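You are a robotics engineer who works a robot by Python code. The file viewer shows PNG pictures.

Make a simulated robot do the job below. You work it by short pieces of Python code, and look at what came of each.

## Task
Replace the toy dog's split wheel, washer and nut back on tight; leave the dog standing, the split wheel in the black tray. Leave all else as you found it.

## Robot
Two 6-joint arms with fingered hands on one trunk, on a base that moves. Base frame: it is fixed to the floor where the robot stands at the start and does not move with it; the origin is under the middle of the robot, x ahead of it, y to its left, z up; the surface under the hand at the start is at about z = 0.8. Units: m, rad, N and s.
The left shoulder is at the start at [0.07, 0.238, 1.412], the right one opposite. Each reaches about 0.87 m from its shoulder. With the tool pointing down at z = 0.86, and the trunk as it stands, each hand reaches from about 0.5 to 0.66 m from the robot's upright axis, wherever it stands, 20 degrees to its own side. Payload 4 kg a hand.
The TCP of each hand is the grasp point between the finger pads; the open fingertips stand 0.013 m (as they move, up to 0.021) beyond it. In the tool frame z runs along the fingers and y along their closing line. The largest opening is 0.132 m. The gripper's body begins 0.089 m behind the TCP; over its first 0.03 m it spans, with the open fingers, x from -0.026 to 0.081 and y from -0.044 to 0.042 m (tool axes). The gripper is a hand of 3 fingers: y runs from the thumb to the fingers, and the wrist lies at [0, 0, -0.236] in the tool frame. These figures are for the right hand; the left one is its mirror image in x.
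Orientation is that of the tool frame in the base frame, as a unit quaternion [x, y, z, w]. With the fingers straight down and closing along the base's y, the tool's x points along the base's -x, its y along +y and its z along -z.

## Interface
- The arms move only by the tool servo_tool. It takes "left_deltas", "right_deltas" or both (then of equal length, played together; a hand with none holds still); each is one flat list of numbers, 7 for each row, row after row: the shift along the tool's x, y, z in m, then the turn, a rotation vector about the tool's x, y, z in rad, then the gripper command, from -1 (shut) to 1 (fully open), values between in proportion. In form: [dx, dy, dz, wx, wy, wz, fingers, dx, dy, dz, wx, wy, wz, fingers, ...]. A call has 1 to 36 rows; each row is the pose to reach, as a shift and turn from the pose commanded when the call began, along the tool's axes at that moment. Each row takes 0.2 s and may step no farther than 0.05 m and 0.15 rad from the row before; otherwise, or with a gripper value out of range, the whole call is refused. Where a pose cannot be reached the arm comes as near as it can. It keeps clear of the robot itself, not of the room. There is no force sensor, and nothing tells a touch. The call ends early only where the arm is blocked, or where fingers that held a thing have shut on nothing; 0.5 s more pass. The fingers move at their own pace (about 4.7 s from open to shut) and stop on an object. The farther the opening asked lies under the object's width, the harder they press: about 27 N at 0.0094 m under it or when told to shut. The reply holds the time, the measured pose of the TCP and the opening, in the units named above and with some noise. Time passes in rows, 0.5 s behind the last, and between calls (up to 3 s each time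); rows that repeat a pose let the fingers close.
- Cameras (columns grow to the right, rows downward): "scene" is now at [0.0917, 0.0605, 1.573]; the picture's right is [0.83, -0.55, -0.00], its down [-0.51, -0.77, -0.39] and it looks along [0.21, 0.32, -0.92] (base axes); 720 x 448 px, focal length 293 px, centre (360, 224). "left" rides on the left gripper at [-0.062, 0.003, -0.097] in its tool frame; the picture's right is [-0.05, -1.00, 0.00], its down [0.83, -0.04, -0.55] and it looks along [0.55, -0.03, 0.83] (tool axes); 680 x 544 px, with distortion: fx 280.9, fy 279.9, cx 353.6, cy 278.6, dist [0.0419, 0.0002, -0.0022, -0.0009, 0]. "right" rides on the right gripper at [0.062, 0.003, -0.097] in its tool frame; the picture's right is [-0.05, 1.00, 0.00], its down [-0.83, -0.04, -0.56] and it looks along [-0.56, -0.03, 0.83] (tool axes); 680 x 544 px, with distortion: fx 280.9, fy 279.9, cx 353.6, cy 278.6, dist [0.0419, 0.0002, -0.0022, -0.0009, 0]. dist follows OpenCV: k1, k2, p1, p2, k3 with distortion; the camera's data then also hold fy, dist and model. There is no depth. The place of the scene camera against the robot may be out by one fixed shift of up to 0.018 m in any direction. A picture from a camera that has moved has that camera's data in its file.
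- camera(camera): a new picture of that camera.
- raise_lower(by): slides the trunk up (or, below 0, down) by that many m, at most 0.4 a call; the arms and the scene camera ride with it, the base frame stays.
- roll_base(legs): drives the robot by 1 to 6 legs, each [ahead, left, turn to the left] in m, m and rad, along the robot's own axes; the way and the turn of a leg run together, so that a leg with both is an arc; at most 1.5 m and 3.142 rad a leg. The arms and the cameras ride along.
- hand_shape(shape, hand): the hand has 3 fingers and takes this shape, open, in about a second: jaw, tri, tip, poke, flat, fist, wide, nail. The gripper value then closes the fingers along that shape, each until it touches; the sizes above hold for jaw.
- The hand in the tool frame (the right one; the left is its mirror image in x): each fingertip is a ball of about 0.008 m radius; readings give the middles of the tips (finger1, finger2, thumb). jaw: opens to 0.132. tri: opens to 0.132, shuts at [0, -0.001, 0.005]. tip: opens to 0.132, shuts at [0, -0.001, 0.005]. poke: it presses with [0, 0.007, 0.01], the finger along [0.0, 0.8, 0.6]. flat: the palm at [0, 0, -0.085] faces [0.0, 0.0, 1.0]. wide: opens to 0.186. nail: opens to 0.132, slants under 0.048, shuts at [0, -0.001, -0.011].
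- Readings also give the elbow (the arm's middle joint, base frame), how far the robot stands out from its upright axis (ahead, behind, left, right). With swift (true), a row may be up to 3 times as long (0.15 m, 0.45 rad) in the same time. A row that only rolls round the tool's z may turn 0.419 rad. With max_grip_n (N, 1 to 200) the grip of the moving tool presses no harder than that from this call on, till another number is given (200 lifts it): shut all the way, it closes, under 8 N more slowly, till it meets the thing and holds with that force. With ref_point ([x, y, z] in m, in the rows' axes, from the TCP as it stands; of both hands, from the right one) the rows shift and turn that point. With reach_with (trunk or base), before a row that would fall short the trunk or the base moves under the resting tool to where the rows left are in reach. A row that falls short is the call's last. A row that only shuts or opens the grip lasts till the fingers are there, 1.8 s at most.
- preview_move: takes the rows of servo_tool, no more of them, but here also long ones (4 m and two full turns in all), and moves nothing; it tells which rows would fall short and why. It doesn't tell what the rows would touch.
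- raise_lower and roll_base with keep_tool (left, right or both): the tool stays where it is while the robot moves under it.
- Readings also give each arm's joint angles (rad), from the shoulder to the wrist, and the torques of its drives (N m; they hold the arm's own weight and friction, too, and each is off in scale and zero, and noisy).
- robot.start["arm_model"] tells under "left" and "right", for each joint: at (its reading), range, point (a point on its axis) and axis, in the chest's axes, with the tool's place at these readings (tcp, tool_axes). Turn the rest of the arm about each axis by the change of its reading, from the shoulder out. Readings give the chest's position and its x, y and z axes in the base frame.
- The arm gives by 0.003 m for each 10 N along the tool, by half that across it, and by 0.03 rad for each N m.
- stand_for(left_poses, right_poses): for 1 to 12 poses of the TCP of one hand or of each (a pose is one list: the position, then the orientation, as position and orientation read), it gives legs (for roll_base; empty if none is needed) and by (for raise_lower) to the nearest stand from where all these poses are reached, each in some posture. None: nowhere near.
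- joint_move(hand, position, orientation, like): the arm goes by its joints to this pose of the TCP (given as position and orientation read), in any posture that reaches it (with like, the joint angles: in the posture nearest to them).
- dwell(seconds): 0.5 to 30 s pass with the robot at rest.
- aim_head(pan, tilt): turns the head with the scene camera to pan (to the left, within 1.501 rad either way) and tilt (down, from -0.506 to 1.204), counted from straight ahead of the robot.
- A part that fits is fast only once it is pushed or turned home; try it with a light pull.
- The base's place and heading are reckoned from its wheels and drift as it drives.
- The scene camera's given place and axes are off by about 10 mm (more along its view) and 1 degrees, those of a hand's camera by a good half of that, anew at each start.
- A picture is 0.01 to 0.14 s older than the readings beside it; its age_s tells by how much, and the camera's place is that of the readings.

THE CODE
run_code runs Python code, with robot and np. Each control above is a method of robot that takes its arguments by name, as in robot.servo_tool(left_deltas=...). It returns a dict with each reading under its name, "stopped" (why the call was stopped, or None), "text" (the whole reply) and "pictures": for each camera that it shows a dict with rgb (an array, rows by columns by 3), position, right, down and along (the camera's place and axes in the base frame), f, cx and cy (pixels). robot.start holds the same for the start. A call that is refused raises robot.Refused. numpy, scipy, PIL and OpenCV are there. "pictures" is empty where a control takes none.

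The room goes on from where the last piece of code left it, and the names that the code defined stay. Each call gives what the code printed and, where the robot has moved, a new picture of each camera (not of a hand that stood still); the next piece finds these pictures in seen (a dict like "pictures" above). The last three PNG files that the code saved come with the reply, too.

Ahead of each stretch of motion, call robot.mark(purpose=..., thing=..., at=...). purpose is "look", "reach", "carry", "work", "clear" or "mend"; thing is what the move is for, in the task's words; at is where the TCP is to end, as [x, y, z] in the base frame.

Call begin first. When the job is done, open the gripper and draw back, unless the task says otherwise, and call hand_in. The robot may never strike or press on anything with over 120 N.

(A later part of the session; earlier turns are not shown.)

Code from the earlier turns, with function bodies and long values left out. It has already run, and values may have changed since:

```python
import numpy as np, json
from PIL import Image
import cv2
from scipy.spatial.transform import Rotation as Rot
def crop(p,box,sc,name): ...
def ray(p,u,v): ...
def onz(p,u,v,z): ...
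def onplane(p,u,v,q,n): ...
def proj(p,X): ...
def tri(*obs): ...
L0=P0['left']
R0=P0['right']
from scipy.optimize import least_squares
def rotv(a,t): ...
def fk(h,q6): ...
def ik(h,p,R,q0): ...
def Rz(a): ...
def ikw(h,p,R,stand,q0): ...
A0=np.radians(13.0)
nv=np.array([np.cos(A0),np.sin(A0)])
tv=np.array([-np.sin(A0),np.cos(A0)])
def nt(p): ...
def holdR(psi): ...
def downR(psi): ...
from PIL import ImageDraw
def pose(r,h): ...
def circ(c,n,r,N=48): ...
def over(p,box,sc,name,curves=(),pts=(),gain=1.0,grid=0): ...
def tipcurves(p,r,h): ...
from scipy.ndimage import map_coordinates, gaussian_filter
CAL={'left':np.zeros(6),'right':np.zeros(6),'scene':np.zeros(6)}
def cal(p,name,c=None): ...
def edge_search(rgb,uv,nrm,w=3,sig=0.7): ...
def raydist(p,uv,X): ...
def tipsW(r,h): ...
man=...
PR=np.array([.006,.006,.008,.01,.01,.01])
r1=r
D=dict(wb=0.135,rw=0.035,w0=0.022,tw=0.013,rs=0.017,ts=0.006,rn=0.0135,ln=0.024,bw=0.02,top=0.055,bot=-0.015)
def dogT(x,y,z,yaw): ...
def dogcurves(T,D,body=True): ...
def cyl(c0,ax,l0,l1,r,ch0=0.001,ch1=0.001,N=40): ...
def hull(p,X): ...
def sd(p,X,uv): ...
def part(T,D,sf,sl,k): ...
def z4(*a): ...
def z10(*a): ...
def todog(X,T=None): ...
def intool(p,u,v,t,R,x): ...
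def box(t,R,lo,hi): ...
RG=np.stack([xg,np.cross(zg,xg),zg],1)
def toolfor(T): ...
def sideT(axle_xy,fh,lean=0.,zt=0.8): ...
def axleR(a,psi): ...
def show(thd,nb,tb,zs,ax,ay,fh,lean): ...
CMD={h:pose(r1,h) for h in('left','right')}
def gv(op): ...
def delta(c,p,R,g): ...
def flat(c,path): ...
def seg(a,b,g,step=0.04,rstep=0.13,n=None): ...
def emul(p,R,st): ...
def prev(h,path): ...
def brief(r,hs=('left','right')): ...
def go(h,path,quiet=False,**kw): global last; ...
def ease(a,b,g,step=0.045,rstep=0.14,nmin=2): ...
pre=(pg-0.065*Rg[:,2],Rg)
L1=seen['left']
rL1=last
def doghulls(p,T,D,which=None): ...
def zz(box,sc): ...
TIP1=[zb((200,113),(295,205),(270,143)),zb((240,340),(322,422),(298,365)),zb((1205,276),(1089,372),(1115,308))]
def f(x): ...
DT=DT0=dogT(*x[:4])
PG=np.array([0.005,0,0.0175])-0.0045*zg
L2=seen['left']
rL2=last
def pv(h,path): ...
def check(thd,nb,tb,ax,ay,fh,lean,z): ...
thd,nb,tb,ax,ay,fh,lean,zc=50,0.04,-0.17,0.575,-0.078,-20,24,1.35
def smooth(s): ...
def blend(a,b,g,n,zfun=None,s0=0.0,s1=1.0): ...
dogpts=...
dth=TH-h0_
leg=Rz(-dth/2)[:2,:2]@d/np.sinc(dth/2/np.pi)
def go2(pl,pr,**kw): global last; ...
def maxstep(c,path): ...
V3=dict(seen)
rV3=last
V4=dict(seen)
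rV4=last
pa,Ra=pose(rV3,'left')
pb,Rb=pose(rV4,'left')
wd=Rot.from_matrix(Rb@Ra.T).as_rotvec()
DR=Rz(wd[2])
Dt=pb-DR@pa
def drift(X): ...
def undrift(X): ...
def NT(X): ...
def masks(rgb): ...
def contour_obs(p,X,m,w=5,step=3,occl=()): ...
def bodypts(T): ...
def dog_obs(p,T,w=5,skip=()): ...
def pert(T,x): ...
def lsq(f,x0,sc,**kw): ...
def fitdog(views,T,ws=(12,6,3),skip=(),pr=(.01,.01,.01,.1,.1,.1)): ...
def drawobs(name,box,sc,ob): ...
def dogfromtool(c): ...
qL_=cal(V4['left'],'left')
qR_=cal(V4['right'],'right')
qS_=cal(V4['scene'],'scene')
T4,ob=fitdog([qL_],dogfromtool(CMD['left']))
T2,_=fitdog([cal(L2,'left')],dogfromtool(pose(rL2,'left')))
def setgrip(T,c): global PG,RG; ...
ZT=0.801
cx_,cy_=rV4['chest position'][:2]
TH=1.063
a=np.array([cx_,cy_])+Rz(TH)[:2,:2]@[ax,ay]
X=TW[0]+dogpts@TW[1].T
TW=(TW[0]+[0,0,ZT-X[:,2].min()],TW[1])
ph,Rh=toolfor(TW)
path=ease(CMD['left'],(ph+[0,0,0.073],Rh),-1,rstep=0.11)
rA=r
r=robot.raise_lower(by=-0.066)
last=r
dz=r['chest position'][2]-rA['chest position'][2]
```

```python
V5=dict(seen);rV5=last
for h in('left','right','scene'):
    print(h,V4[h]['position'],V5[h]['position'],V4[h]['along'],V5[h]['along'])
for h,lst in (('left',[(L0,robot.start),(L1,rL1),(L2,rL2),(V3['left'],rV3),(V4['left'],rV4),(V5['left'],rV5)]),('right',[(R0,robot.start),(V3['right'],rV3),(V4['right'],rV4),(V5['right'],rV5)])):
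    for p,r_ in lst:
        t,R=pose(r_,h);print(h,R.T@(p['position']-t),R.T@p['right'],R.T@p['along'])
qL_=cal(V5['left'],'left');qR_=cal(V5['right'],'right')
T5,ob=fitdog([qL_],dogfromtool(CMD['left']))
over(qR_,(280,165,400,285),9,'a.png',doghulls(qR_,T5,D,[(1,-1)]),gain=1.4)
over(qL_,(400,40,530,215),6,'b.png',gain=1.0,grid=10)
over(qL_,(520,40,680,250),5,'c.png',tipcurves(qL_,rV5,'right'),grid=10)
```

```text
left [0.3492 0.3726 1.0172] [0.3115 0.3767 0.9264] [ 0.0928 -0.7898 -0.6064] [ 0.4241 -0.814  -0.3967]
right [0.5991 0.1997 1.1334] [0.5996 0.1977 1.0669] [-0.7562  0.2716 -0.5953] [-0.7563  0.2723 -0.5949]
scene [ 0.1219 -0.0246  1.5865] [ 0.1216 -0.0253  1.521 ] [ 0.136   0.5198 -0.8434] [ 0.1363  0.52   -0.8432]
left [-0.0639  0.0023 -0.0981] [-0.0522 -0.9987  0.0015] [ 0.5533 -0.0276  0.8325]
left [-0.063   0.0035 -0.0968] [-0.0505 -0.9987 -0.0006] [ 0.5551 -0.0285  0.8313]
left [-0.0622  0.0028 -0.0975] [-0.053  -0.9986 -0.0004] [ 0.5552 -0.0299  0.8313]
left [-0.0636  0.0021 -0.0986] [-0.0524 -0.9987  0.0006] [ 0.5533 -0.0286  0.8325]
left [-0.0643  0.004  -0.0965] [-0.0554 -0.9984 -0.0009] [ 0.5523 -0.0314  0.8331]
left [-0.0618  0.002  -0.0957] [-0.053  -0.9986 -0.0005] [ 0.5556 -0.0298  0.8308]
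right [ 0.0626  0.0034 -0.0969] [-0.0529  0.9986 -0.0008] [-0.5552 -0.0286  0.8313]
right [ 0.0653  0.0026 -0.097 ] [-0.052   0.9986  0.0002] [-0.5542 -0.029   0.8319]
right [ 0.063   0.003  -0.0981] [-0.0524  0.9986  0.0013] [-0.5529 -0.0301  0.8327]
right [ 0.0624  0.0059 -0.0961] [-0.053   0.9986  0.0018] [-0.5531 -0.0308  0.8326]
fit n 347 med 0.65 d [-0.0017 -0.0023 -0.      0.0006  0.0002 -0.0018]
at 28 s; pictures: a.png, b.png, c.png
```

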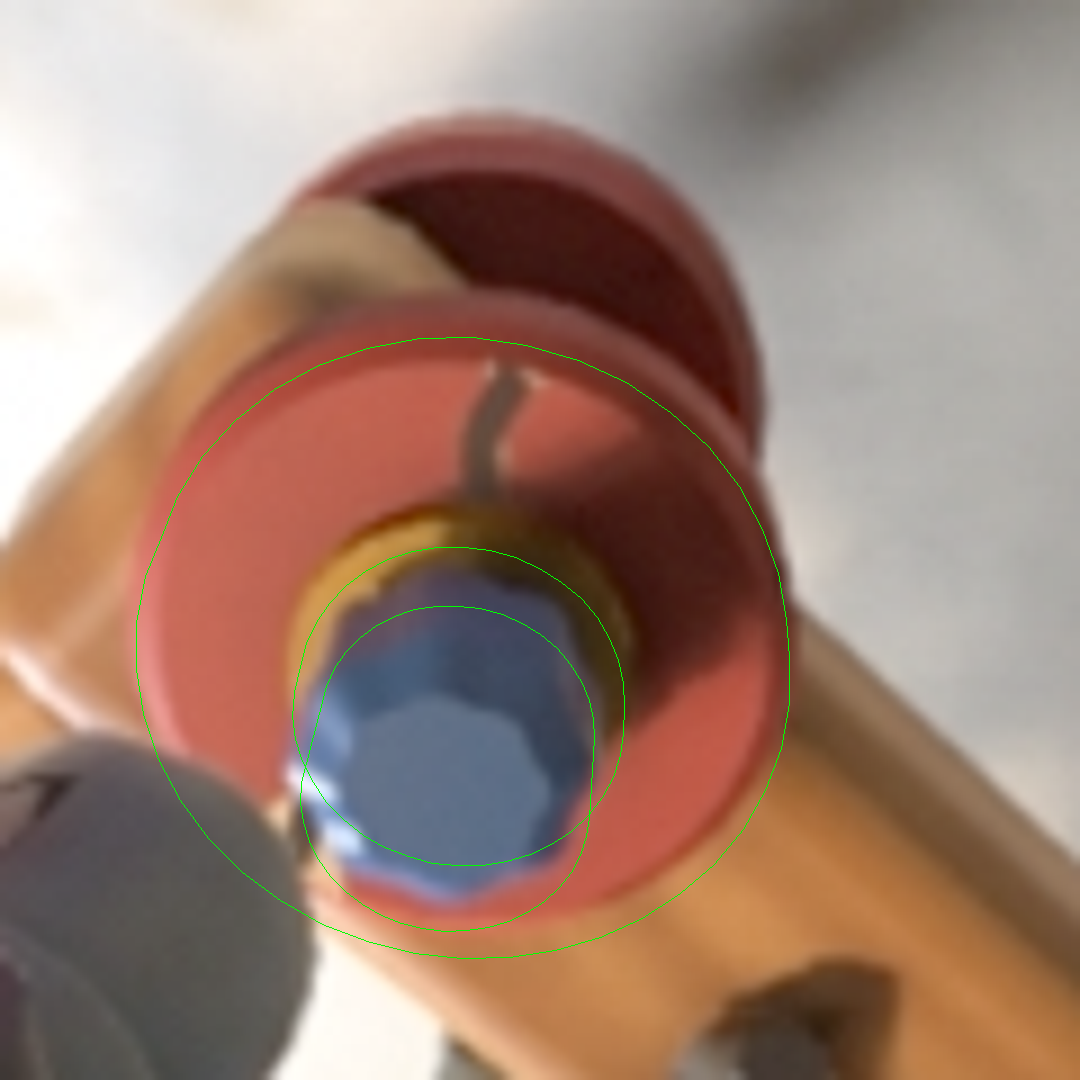

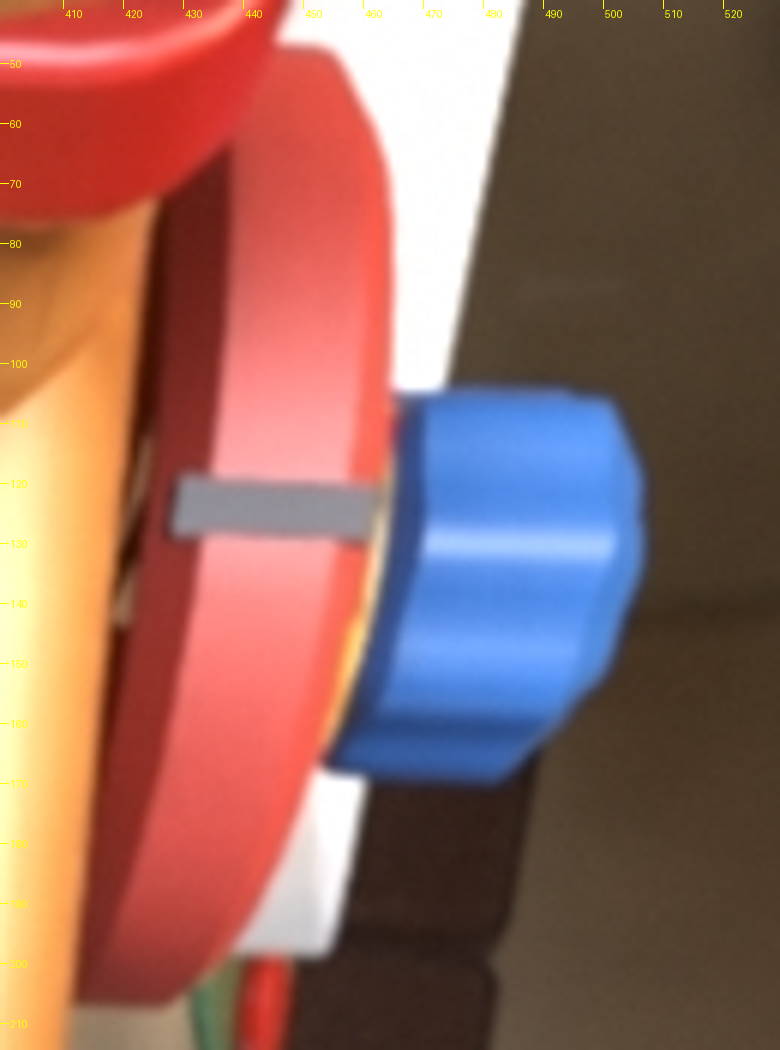

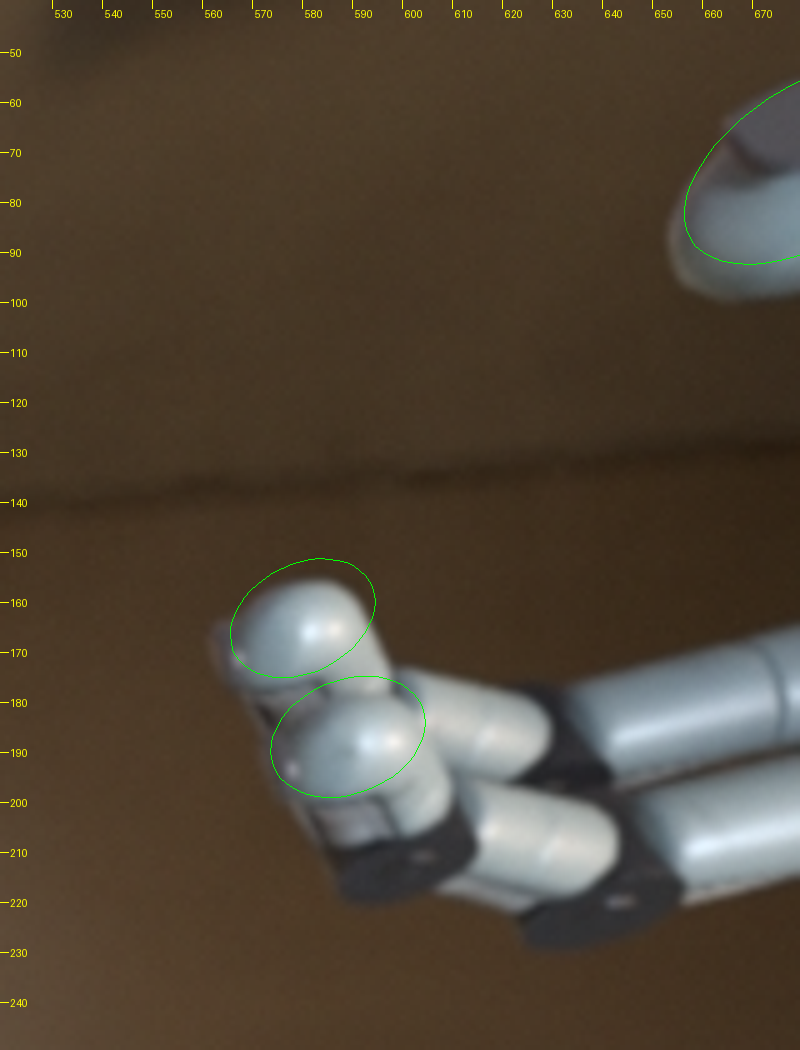

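```python
def camintool(h):
    s=-1 if h=='left' else 1
    al=np.array([-s*0.5541,-0.0296,0.8319]);al/=np.linalg.norm(al);ri=np.array([-0.0528,s*0.9986,0.]);ri-=al*(ri@al);ri/=np.linalg.norm(ri)
    return np.array([s*0.0628,0.003,-0.0972]),np.stack([ri,np.cross(al,ri),al],1)
def view(h,p,c=None,C=None):
    c=c or CMD[h];t,R=camintool(h);q=dict(p);q['position']=c[0]+c[1]@t;q['right'],q['down'],q['along']=(c[1]@R).T
    return cal(q,h,C)
CMD['right']=(CMD['right'][0]+[0.0008,-0.0005,0.0015],CMD['right'][1])
SN=[]
def snap(tag,pics=None):
    pics=pics or {h:robot.camera(camera=h)['pictures'][h] for h in('left','right')}
    s=dict(tag=tag,left=pics['left'],right=pics['right'],cl=CMD['left'],cr=CMD['right'],r=last);SN.append(s);return s
def vL(s,C=None): return view('left',s['left'],s['cl'],C)
def vR(s,C=None): return view('right',s['right'],s['cr'],C)
s5=snap('hover dog',V5)
T5,_=fitdog([vL(s5)],dogfromtool(CMD['left']));T5r,_=fitdog([vR(s5)],T5)
def axl(T,l): return T[0]+T[1]@[D['wb']/2,-l,0]
print(axl(T5,.05),axl(T5r,.05))
z9=zz((280,165),9)
for uv in z9((455,903),(345,868),(562,858),(603,750),(290,760)):
    X=todog(onplane(vR(s5),*uv,axl(T5r,0.0585),T5r[1][:,1]),T5r)-[D['wb']/2,0,0];print(np.hypot(X[0],X[2]).round(4),(np.degrees(np.arctan2(X[2],X[0]))%45).round(1))
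y=todog(T5r[0]+CMD['right'][1][:,1],T5r);print('tool y angle',np.degrees(np.arctan2(y[2],y[0])))
```

```text
fit n 346 med 0.64 d [-0.0019 -0.0009 -0.0002  0.0012 -0.0022  0.0005]
fit n 134 med 0.18 d [ 0.0042 -0.0035 -0.0017  0.0168 -0.0015 -0.0074]
[0.4345 0.2941 0.9141] [0.44   0.2936 0.9168]
0.0135 44.2
0.0138 44.7
0.0131 2.3
0.0137 8.2
0.0138 39.8
tool y angle -132.21723232118154
at 28 s; pictures: none, as the robot has not moved
```

```python
def toolR(T,ang):
    y=T[1]@[np.cos(ang),0,np.sin(ang)];z=T[1][:,1];return np.stack([np.cross(y,z),y,z],1)
dzl=ph-CMD['left'][0];Tn=((T5[0]+T5r[0])/2+dzl,T5[1])
Rn=toolR(Tn,np.radians(-112.5));pn=axl(Tn,0.088)-0.0015*Rn[:,1]
pr=ease(CMD['right'],(pn,Rn),gv(0.044),step=0.03);pl=seg(CMD['left'],(ph,Rh),-1,n=len(pr));print(len(pr),pv('right',pr))
robot.mark(purpose="reach",thing="nut of the split wheel",at=[float(v) for v in axl(Tn,0.057)])
r=go2(pl,pr)
s6=snap('over nut')
T6,_=fitdog([vL(s6)],dogfromtool(CMD['left']));T6r,ob=fitdog([vR(s6)],Tn)
print(axl(T6,.05),axl(T6r,.05))
over(vR(s6),(230,150,560,420),4,'a.png',doghulls(vR(s6),T6r,D),gain=1.4);drawobs('a.png',(230,150),4,ob[0][1])
```

```text
5 every row is in reach
t 29.8 stopped None chest [0.075, -0.1536, 1.3496]
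  left [0.3626 0.2846 0.8733] err(tool)mm [-1.6 -1.   0.1] rot [-0.    -0.     0.002] open 0.0355 q [0.356, -0.117, 0.0, 1.009, 1.073, -1.374, 1.251] tq [12.82, -5.63, -0.78, 6.9, 2.09, -0.38, -0.49] tips [[-0.0126, 0.0276, 0.0046], [0.0117, 0.0276, 0.0049], [0.0005, -0.0242, 0.0025]]
  right [0.4467 0.2857 0.9439] err(tool)mm [ 0.5 -1.5  0.9] rot [ 0.     0.007 -0.002] open 0.0441 q [0.421, -0.101, 0.0, 1.536, 0.297, -1.778, 2.433] tq [14.8, -1.34, -0.09, 4.63, 0.28, 0.1, -0.05] tips [[0.0121, 0.0301, 0.0053], [-0.0108, 0.03, 0.0045], [0.0001, -0.0314, 0.004]]
fit n 333 med 0.63 d [-0.0018 -0.0009 -0.0003  0.0022 -0.0047  0.0003]
fit n 206 med 0.19 d [ 0.002  -0.0012 -0.0011  0.0255 -0.0012  0.0001]
[0.4345 0.2941 0.9078] [0.4402 0.2937 0.9092]
at 30 s; pictures: scene, right, left, a.png
```

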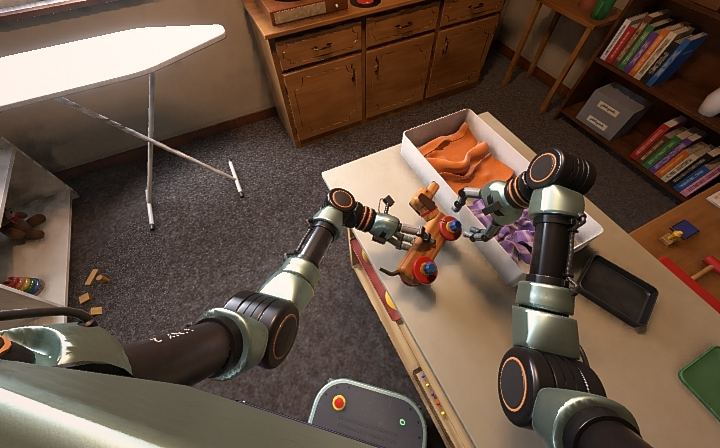

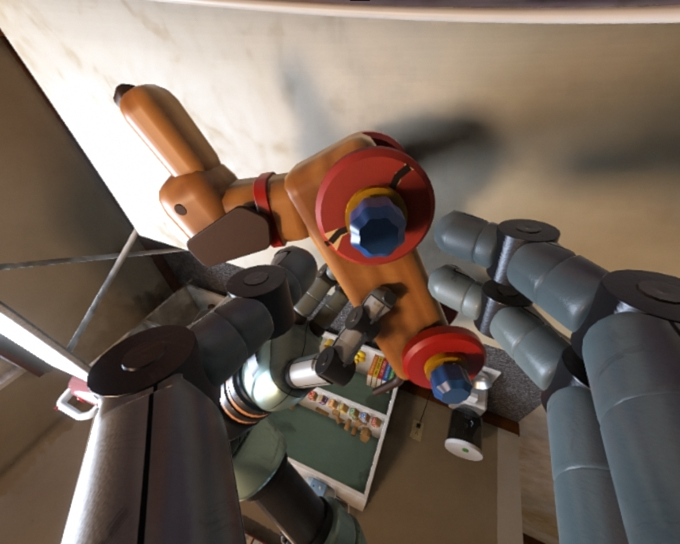

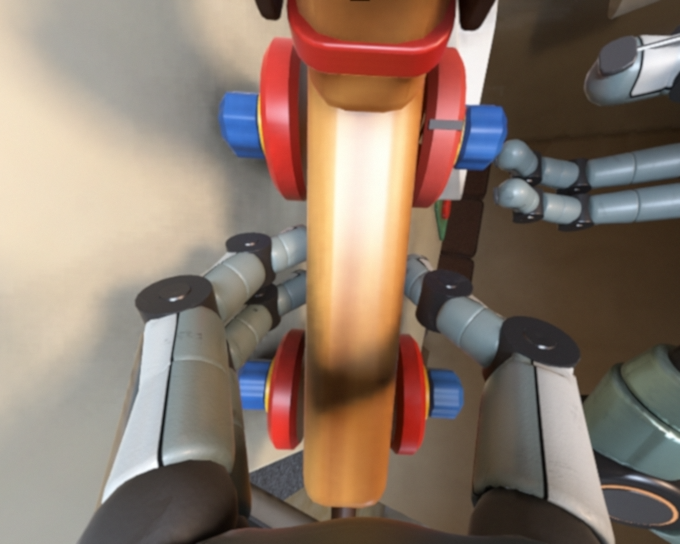

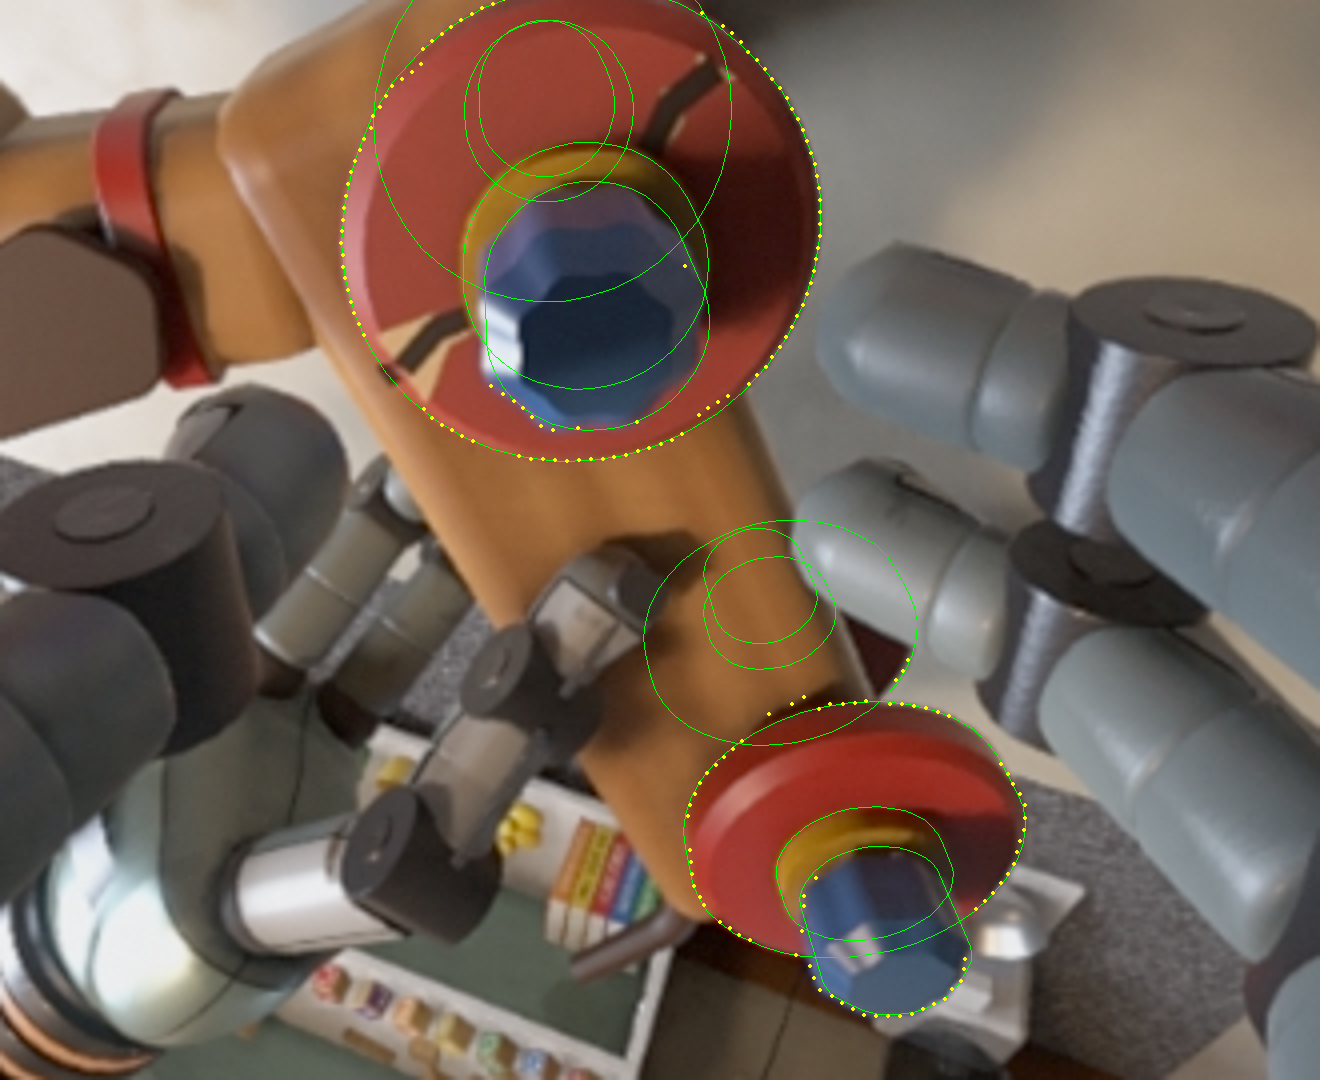

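```python
def tipsC(c,r,h): return np.array([c[0]+c[1]@np.array(f) for f in r[h+'_fingertips']])
def tipc(p,Xs): return [circ(X,X-p['position'],0.008) for X in Xs]
over(vR(s6),(250,195,510,325),6,'a.png',tipc(vR(s6),tipsC(s6['cr'],s6['r'],'right')),gain=1.4,grid=10)
over(vL(s6),(450,30,680,240),6,'b.png',tipc(vL(s6),tipsC(s6['cr'],s6['r'],'right')),gain=1.2,grid=10)
```

```text
at 30 s; pictures: a.png, b.png
```

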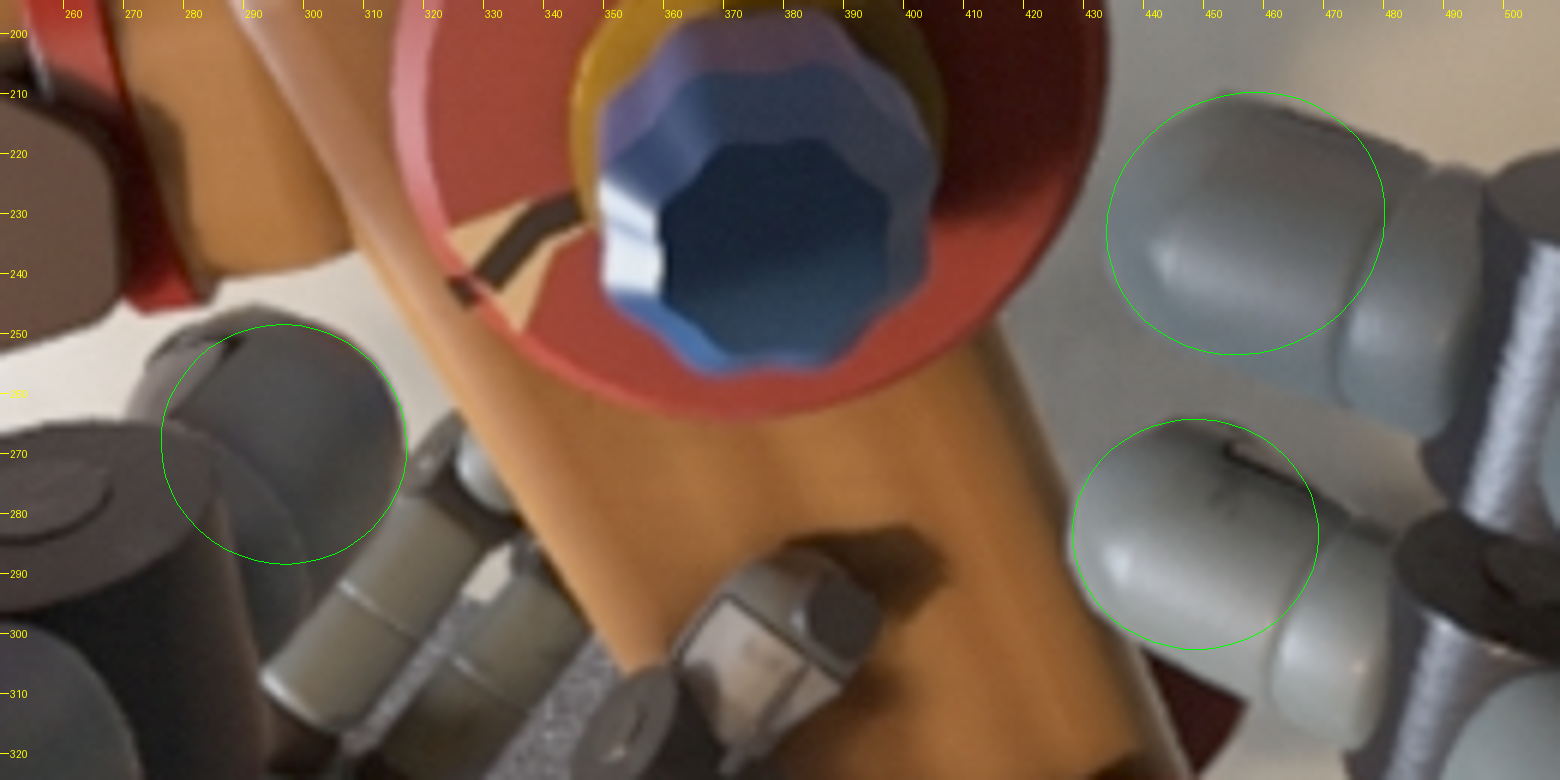

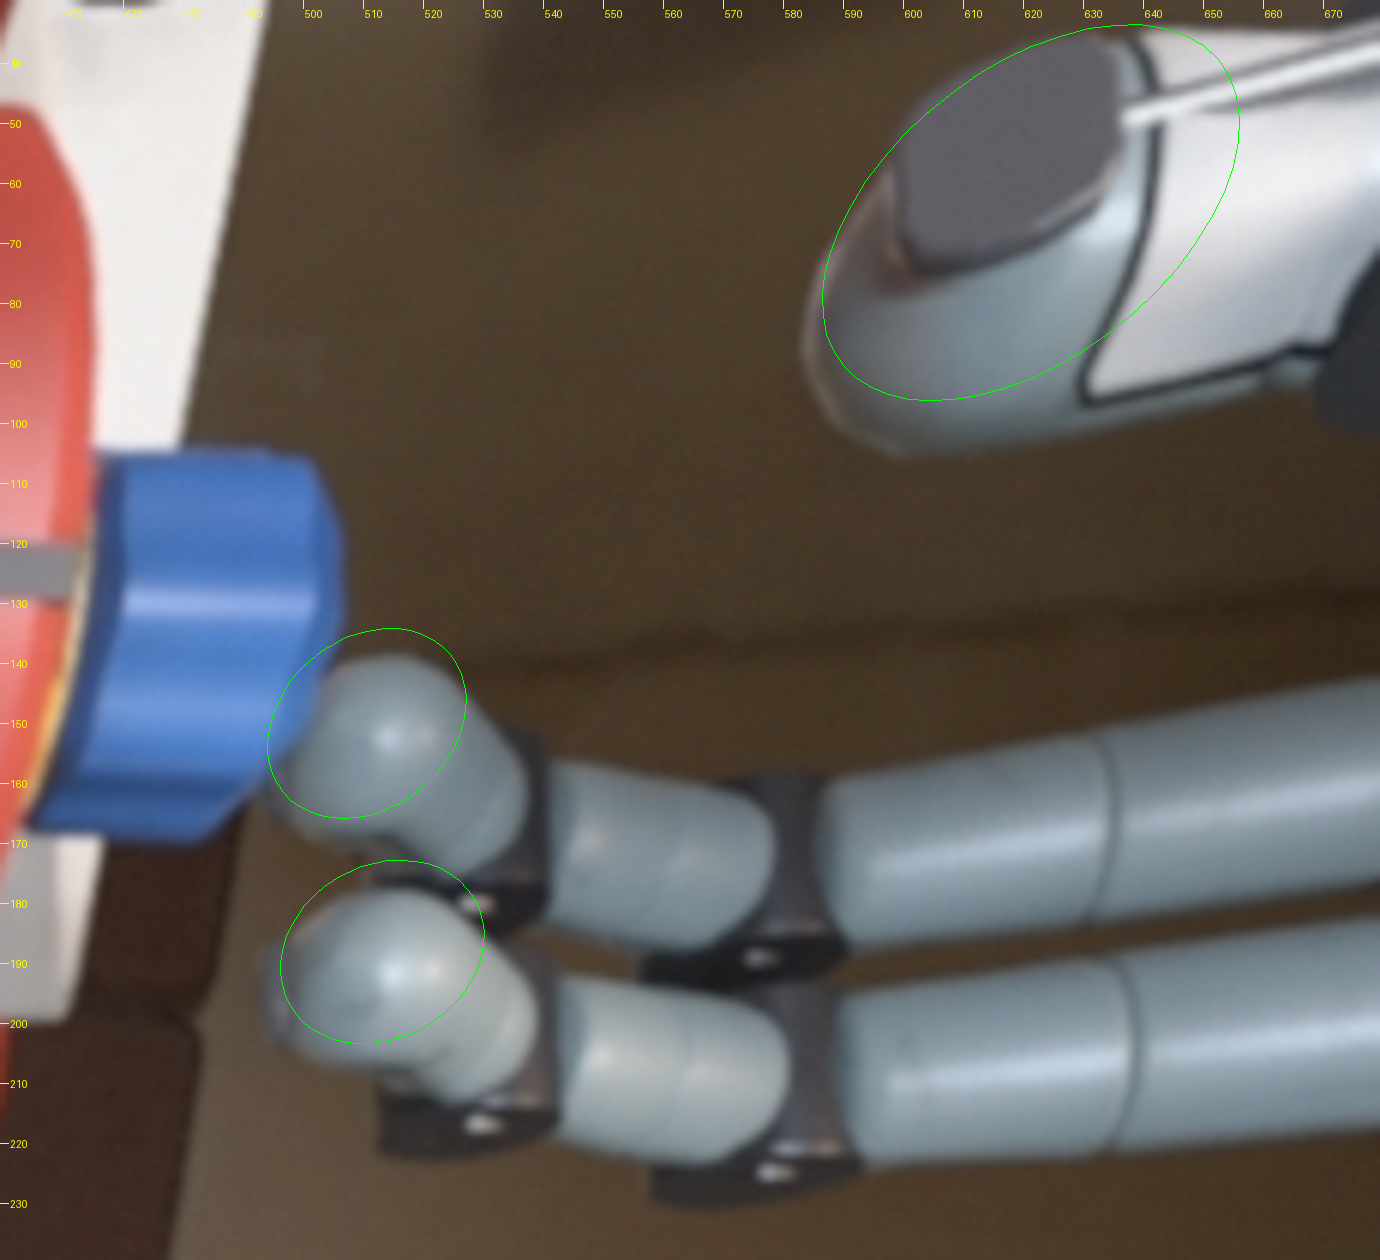

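```python
import time
class BA:
    def __init__(s): s.x={};s.pr={};s.x0={};s.bl=[]
    def var(s,n,x0,pr,init=None):
        s.x0[n]=np.array(x0,float);s.x[n]=np.array(x0 if init is None else init,float);s.pr[n]=np.ones(len(s.x[n]))*pr
    def add(s,tag,names,f,rob=True): s.bl.append((tag,names,f,rob))
    def solve(s,it=6,verbose=True):
        off={};n=0
        for k in s.x: off[k]=n;n+=len(s.x[k])
        for _ in range(it):
            pr=np.concatenate(list(s.pr.values()));H=np.diag(1/pr**2);g=np.concatenate([s.x[k]-s.x0[k] for k in s.x])/pr**2;rep=[]
            for tag,names,f,rob in s.bl:
                a=[s.x[k] for k in names];r0=f(*a);J=[];ix=[]
                for i,k in enumerate(names):
                    for j in range(len(a[i])):
                        b=list(a);b[i]=a[i].copy();b[i][j]+=2e-5;J.append((f(*b)-r0)/2e-5);ix.append(off[k]+j)
                J=np.array(J).T;w=1/(1+(r0/0.8)**2) if rob else np.ones(len(r0))
                H[np.ix_(ix,ix)]+=J.T@(J*w[:,None]);g[ix]+=J.T@(w*r0);rep.append((tag,len(r0),round(float(np.median(abs(r0))),2)))
            d=-np.linalg.solve(H,g)
            for k in s.x: s.x[k]=s.x[k]+d[off[k]:off[k]+len(s.x[k])]
        sg=np.sqrt(np.diag(np.linalg.inv(H)));s.sig={k:sg[off[k]:off[k]+len(s.x[k])] for k in s.x}
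        if verbose: print(rep)
D.update(cw=0.002,cn=0.003)
def part(T,D,sf,sl,k):
    o,R=T;c=o+R[:,0]*sf*D['wb']/2;ax=R[:,1]*sl;a=D['w0'];b=a+D['tw'];c2=b+D['ts']
    if k=='w': return cyl(c,ax,a,b,D['rw'],D['cw'],D['cw'],N=64)
    if k=='s': return cyl(c,ax,b,c2,D['rs'],.0005,.0005)
    if k=='n': return cyl(c,ax,c2,c2+D['ln'],D['rn'],.001,D['cn'])
keys=['wb','rw','w0','tw','rn','ln','cw','cn']
def mkD(x): d=dict(D);d.update(zip(keys,x));return d
def build():
    B=BA();B.var('left',np.zeros(6),PR,CAL['left']);B.var('right',np.zeros(6),PR,CAL['right']);B.var('D',[D[k] for k in keys],0.003)
    B.var('bias',[0,0],1.0)
    return B
PV=np.array([.0008]*3+[.003]*3)
def adddog(B,tag,h,p,c,dn,T,skip=(),w=4):
    if dn not in B.x: B.var(dn,np.zeros(6),[.02]*3+[.2]*3);B.__dict__.setdefault('T',{})[dn]=T
    T0=B.T[dn];vn='v'+tag+h;B.var(vn,np.zeros(6),PV)
    Tf,ob=fitdog([view(h,p,c)],T,skip=skip);ob=ob[0][1];hi=int(h=='right')
    B.add(tag+h,[h,'D',dn,vn,'bias'],lambda C,d,x,v,bi:np.concatenate([sd(q,part(TT,dd,*k),uv)-bi[hi] for q,TT,dd in [(view(h,p,pert(c,v),C),pert(T0,x),mkD(d))] for k,uv in ob])/1.5)
def addtips(B,tag,h,r,obs):  # obs: list of (camera, picture, campose, toolpose, [uv per tip])
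    tn='t'+tag+h;B.var(tn,np.ravel(r[h+'_fingertips']),0.001)
    for cam,p,cc,ct,uvs in obs:
        if cam==h: B.add(tn,[cam,tn],lambda C,t,cam=cam,p=p,cc=cc,uvs=uvs:np.concatenate([raydist(view(cam,p,cc,C),uv,cc[0]+cc[1]@X)-0.008 for uv,X in zip(uvs,t.reshape(3,3)) if len(uv)])/0.0004,False)
        else: B.add(tn+'x',[cam,tn,'v'+tag+cam,'v'+tag+h],lambda C,t,v1,v2,cam=cam,p=p,cc=cc,ct=ct,uvs=uvs:np.concatenate([raydist(view(cam,p,pert(cc,v1),C),uv,pert(ct,v2)[0]+pert(ct,v2)[1]@X)-0.008 for uv,X in zip(uvs,t.reshape(3,3)) if len(uv)])/0.0004,False)
za=zz((250,195),6);zb=zz((450,30),6)
tR6=[za((1108,235),(1150,137),(1215,97),(1150,330)),za((1068,535),(1105,455),(1170,421),(1110,622)),za((406,450),(375,365),(300,318))]
tL6=[zb((392,654),(450,678),(335,680)),zb((395,886),(330,906),(350,1068)),zb((801,345),(910,458),(835,425),(830,245))]
t0=time.time()
B=build()
adddog(B,'0','left',L0,pose(r1,'left'),'d0',DT0);adddog(B,'1','left',L1,pre,'d0',DT0)
for h in('left','right'):
    adddog(B,'4',h,V4[h],pose(rV4,h),'d4',T4)
    adddog(B,'5',h,s5[h],s5['c'+h[0]],'d5',T5)
    adddog(B,'6',h,s6[h],s6['c'+h[0]],'d6',T6 if h=='left' else T6r)
addtips(B,'0','left',robot.start,[('left',L0,pose(r1,'left'),None,man['left'])]);addtips(B,'1','left',rL1,[('left',L1,pre,None,TIP1)])
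addtips(B,'0','right',robot.start,[('right',R0,pose(r1,'right'),None,man['right'])])
addtips(B,'6','right',s6['r'],[('right',s6['right'],s6['cr'],None,tR6),('left',s6['left'],s6['cl'],s6['cr'],tL6)])
B.solve(5);print(time.time()-t0)
for k in B.x: print(k,B.x[k],B.sig[k])
```

```text
fit n 183 med 0.46 d [-0.0007 -0.0009 -0.001   0.012  -0.0087  0.0016]
fit n 235 med 0.41 d [-0.0003  0.0004 -0.0001 -0.0014 -0.0016  0.0021]
fit n 287 med 0.69 d [-0.0019 -0.0008  0.0001  0.0025  0.002  -0.0016]
fit n 343 med 0.62 d [ 0.0001 -0.     -0.      0.0002  0.0018 -0.0006]
fit n 331 med 0.62 d [ 0.      0.      0.     -0.0005  0.0006 -0.0001]
fit n 143 med 0.24 d [ 0.0036 -0.0017  0.      0.0172  0.0023 -0.0003]
fit n 135 med 0.18 d [ 0.0041 -0.0033 -0.0016  0.0165 -0.0019 -0.0051]
fit n 205 med 0.21 d [-0.0001  0.     -0.     -0.0002 -0.0005  0.0017]
[('0left', 177, 0.23), ('1left', 229, 0.15), ('4left', 281, 0.24), ('5left', 337, 0.25), ('6left', 325, 0.25), ('4right', 137, 0.14), ('5right', 129, 0.17), ('6right', 199, 0.13), ('t0left', 9, 0.25), ('t1left', 9, 0.23), ('t0right', 9, 0.31), ('t6right', 11, 0.33), ('t6rightx', 10, 0.33)]
9.35949993133545
left [-0.0004 -0.     -0.0093 -0.0009 -0.0117 -0.0068] [0.0008 0.0007 0.0008 0.0041 0.0041 0.0036]
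right [-0.009   0.0013  0.0083 -0.0032  0.0077  0.0035] [0.0008 0.0007 0.0008 0.004  0.0045 0.0045]
D [0.1357 0.0323 0.0233 0.015  0.0136 0.0188 0.0033 0.004 ] [0.0005 0.0002 0.0003 0.0004 0.0001 0.0002 0.0002 0.0002]
bias [-0.8955 -0.3942] [0.2632 0.2121]
d0 [ 0.0007  0.0006 -0.0032  0.0083 -0.0008  0.0036] [0.0008 0.0008 0.0011 0.0058 0.0057 0.0045]
v0left [-0.0001 -0.0002 -0.0003  0.0012  0.0001 -0.001 ] [0.0007 0.0007 0.0007 0.0027 0.0028 0.0023]
v1left [ 0.0003 -0.0001  0.0002 -0.0002  0.0005  0.001 ] [0.0007 0.0007 0.0007 0.0029 0.0029 0.0024]
d4 [-0.0011 -0.     -0.0023  0.005  -0.0035  0.0006] [0.0008 0.0008 0.001  0.0051 0.0049 0.0042]
v4left [-0.0004  0.0005  0.0001 -0.0007 -0.0007 -0.0013] [0.0007 0.0007 0.0007 0.0028 0.0027 0.0027]
d5 [ 0.0006  0.0006 -0.0024  0.0014 -0.0041  0.0005] [0.0008 0.0007 0.0009 0.0051 0.0048 0.0045]
v5left [-0.0001  0.0001  0.     -0.0004 -0.0002  0.0006] [0.0007 0.0006 0.0007 0.0028 0.0027 0.0028]
d6 [ 0.0009  0.0003 -0.0027  0.0051 -0.0016  0.0016] [0.0007 0.0007 0.0008 0.005  0.0047 0.0042]
v6left [-0.0003 -0.0002  0.0005 -0.0015  0.0005 -0.0002] [0.0006 0.0006 0.0006 0.0027 0.0026 0.0027]
v4right [-0.0005  0.0004 -0.0003 -0.0002 -0.0005  0.0004] [0.0007 0.0007 0.0007 0.0027 0.0026 0.0027]
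v5right [-0.0001  0.0001 -0.0002 -0.0009 -0.0004  0.0001] [0.0007 0.0007 0.0007 0.0027 0.0026 0.0027]
v6right [-0.0006 -0.0001  0.0002 -0.0007  0.0006 -0.0003] [0.0006 0.0007 0.0006 0.0028 0.0026 0.0026]
t0left [-0.0118  0.0742  0.005   0.0119  0.0741  0.0046 -0.0014 -0.0745  0.0039] [0.0006 0.0007 0.0009 0.0007 0.0007 0.0008 0.0006 0.0007 0.0008]
t1left [-0.0117  0.0428  0.005   0.0119  0.0428  0.0059 -0.0014 -0.0451  0.0038] [0.0006 0.0006 0.0009 0.0007 0.0006 0.0009 0.0006 0.0006 0.0009]
t0right [ 0.0116  0.0744  0.0049 -0.0116  0.0741  0.0048  0.0005 -0.075   0.0042] [0.0006 0.0007 0.0008 0.0007 0.0007 0.0008 0.0007 0.0007 0.0009]
t6right [ 0.0118  0.0301  0.0046 -0.011   0.0299  0.0043 -0.0004 -0.031   0.0047] [0.0005 0.0005 0.0006 0.0005 0.0005 0.0006 0.0005 0.0005 0.0006]
at 30 s; pictures: none, as the robot has not moved
```

```python
CAL['left']=B.x['left'].copy();CAL['right']=B.x['right'].copy();D.update(zip(keys,map(float,B.x['D'])))
T6=pert(B.T['d6'],B.x['d6']);DT0=pert(B.T['d0'],B.x['d0']);print('table',DT0[0][2]-D['rw'])
for sf in(1,-1): print('low',part(T6,D,sf,1,'n')[:,2].min())
def rel(T,c):
    return dict(nut=((axl(T,0.053)-c[0])@c[1]*1000).round(1),axis=(T[1][:,1]@c[1]).round(3))
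print(rel(T6,pert(s6['cr'],B.x['v6right'])),rel(T6,s6['cr']))
T6r,_=fitdog([vR(s6)],T6,ws=(4,3));print(rel(T6r,s6['cr']))
over(vL(s6),(150,20,330,230),5,'a.png',doghulls(vL(s6),T6,D,[(1,1)]))
over(vR(s6),(300,120,520,280),6,'b.png',doghulls(vR(s6),T6r,D,[(1,-1)]),gain=1.4)
```

```text
table 0.7988866151326004
low 0.7990747813975054
low 0.7989645678066504
{'nut': array([ 1.2,  3.4, 37. ]), 'axis': array([-0.004, -0.006,  1.   ])} {'nut': array([ 0.7,  3.3, 37.2]), 'axis': array([-0.004, -0.005,  1.   ])}
fit n 205 med 0.17 d [ 0.0001  0.0005 -0.0001  0.0059  0.0008  0.0034]
{'nut': array([ 1.1,  3.6, 37.9]), 'axis': array([-0.009, -0.009,  1.   ])}
at 30 s; pictures: a.png, b.png
```

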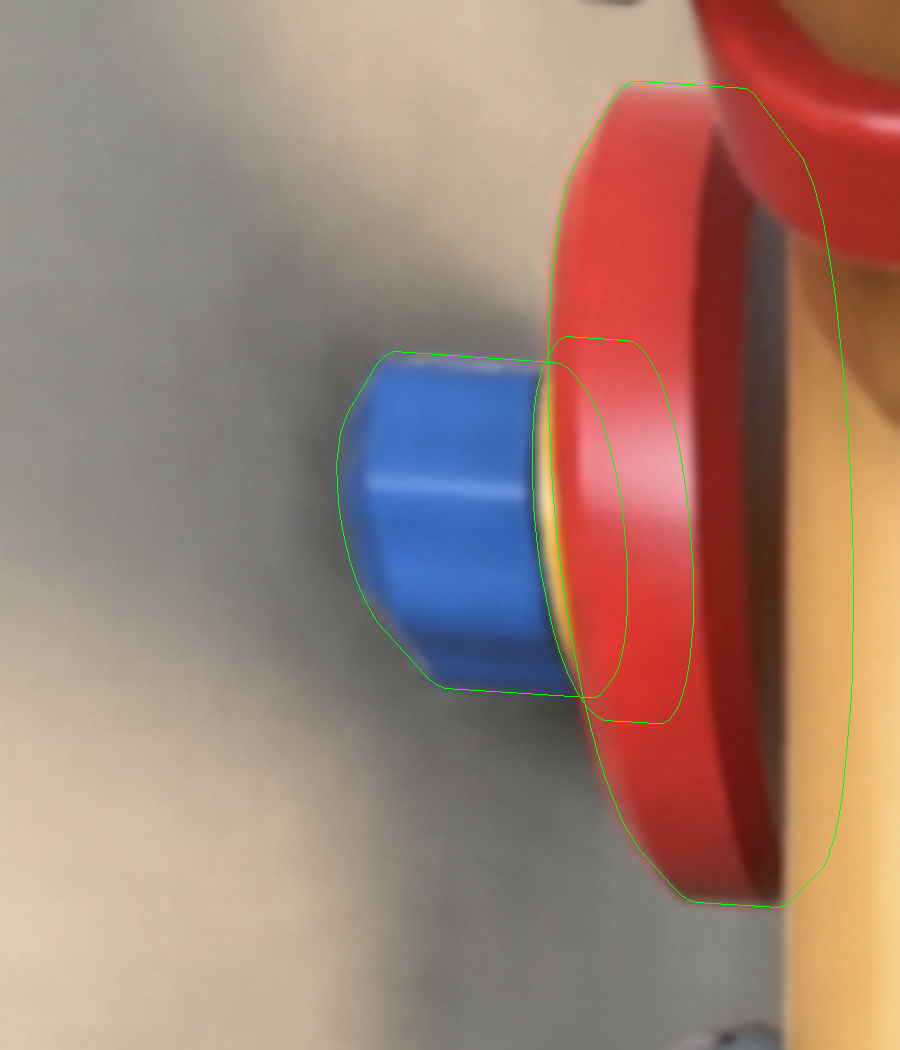

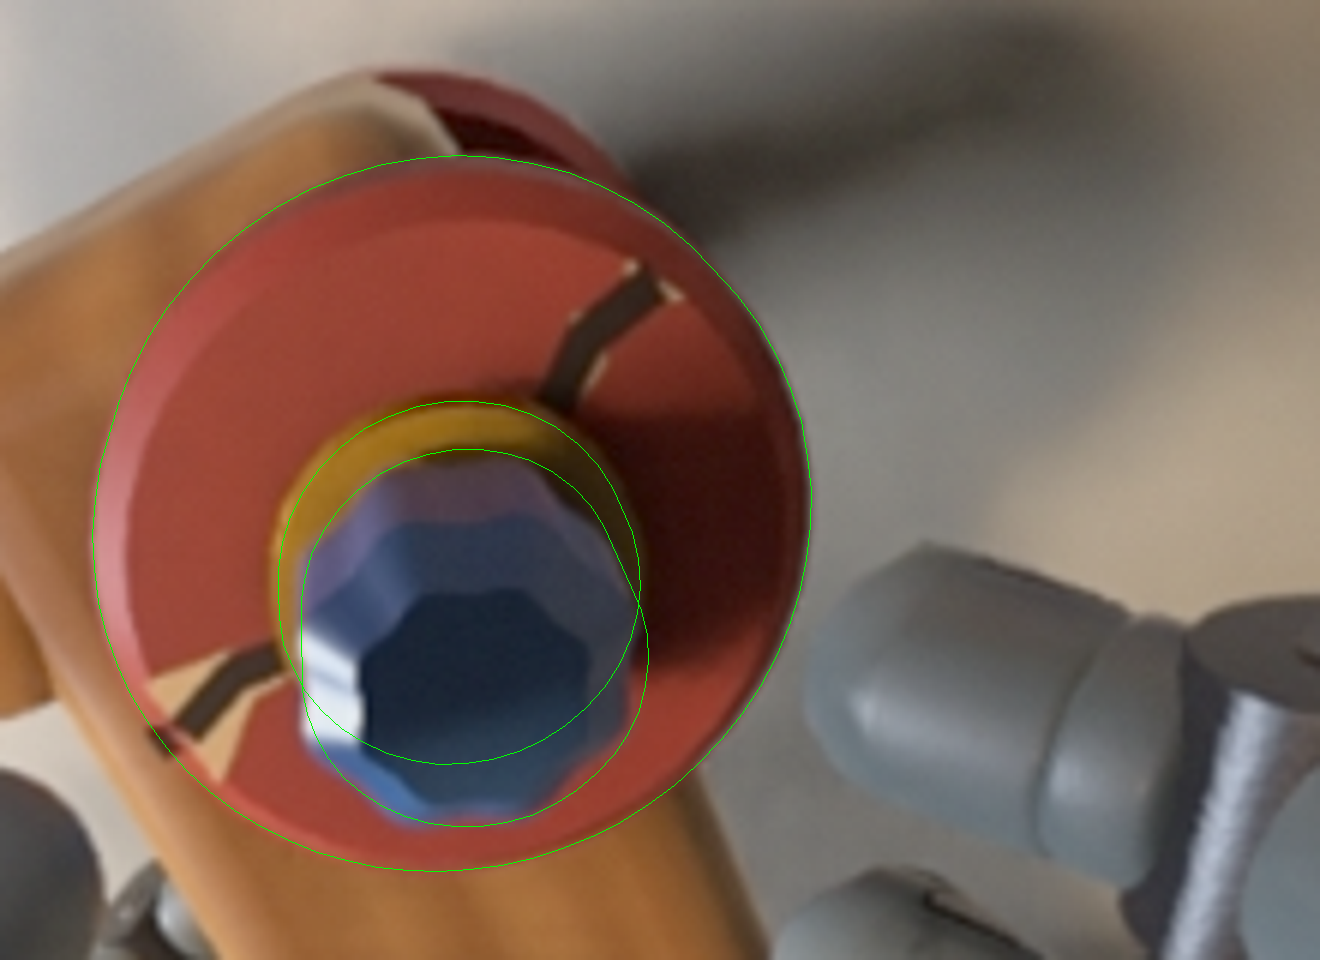

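```python
c=CMD['right'];dn=np.array([0,0,-0.001])
Rn=c[1]@Rot.from_rotvec([0.006,-0.005,0]).as_matrix()
pn=c[0]+c[1]@[0.001,0.0018,0.0328]+dn*0.7
pr=ease(c,(pn,Rn),gv(0.04),nmin=3)+[(pn,Rn,-1)];pl=seg(CMD['left'],(CMD['left'][0]+dn,CMD['left'][1]),-1,n=3);pl.append(pl[-1])
robot.mark(purpose="reach",thing="nut of the split wheel",at=[float(v) for v in pn])
r=go2(pl,pr)
s7=snap('nut gripped')
T7,_=fitdog([vL(s7)],T6,ws=(6,3));print(rel(T7,s7['cr']))
def both(s,name='a.png',T=None,gain=1.4):
    a=over(vR(s),(260,150,500,350),4,name,doghulls(vR(s),T,D,[(1,-1)]) if T else [],[s['cr'][0]+s['cr'][1][:,2]*z for z in(-0.0058,)],gain=gain,grid=20)
    b=over(vL(s),(390,30,620,230),4,name,doghulls(vL(s),T,D,[(1,-1)]) if T else [],grid=20)
    im=Image.new('RGB',(a.width+b.width,a.height));im.paste(a,(0,0));im.paste(b,(a.width,0));im.save(name)
both(s7,T=T7)
```

```text
t 32.4 stopped None chest [0.075, -0.1536, 1.3496]
  left [0.3624 0.2846 0.8729] err(tool)mm [-1.6 -1.4 -0.3] rot [-0.    -0.     0.002] open 0.0355 q [0.356, -0.117, 0.0, 1.007, 1.073, -1.374, 1.248] tq [12.21, -5.39, -0.9, 6.59, 1.8, -0.36, -0.44] tips [[-0.0126, 0.0276, 0.0046], [0.0124, 0.0267, 0.0046], [0.0005, -0.0242, 0.0025]]
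  right [0.4383 0.2945 0.914 ] err(tool)mm [-0.7 -2.3 -0.3] rot [-0.002  0.005  0.003] open 0.0175 q [0.414, -0.12, 0.0, 1.44, 0.283, -1.682, 2.409] tq [16.08, -1.52, 0.28, 4.56, 0.38, 0.15, -0.06] tips [[0.012, 0.0162, 0.0054], [-0.0119, 0.015, 0.0052], [-0.0007, -0.0148, 0.0022]]
fit n 305 med 0.49 d [-0.0002  0.001  -0.0009  0.0004 -0.     -0.0017]
{'nut': array([-0.3,  2.2,  4.6]), 'axis': array([ 0.003, -0.   ,  1.   ])}
at 32 s; pictures: scene, right, a.png
```

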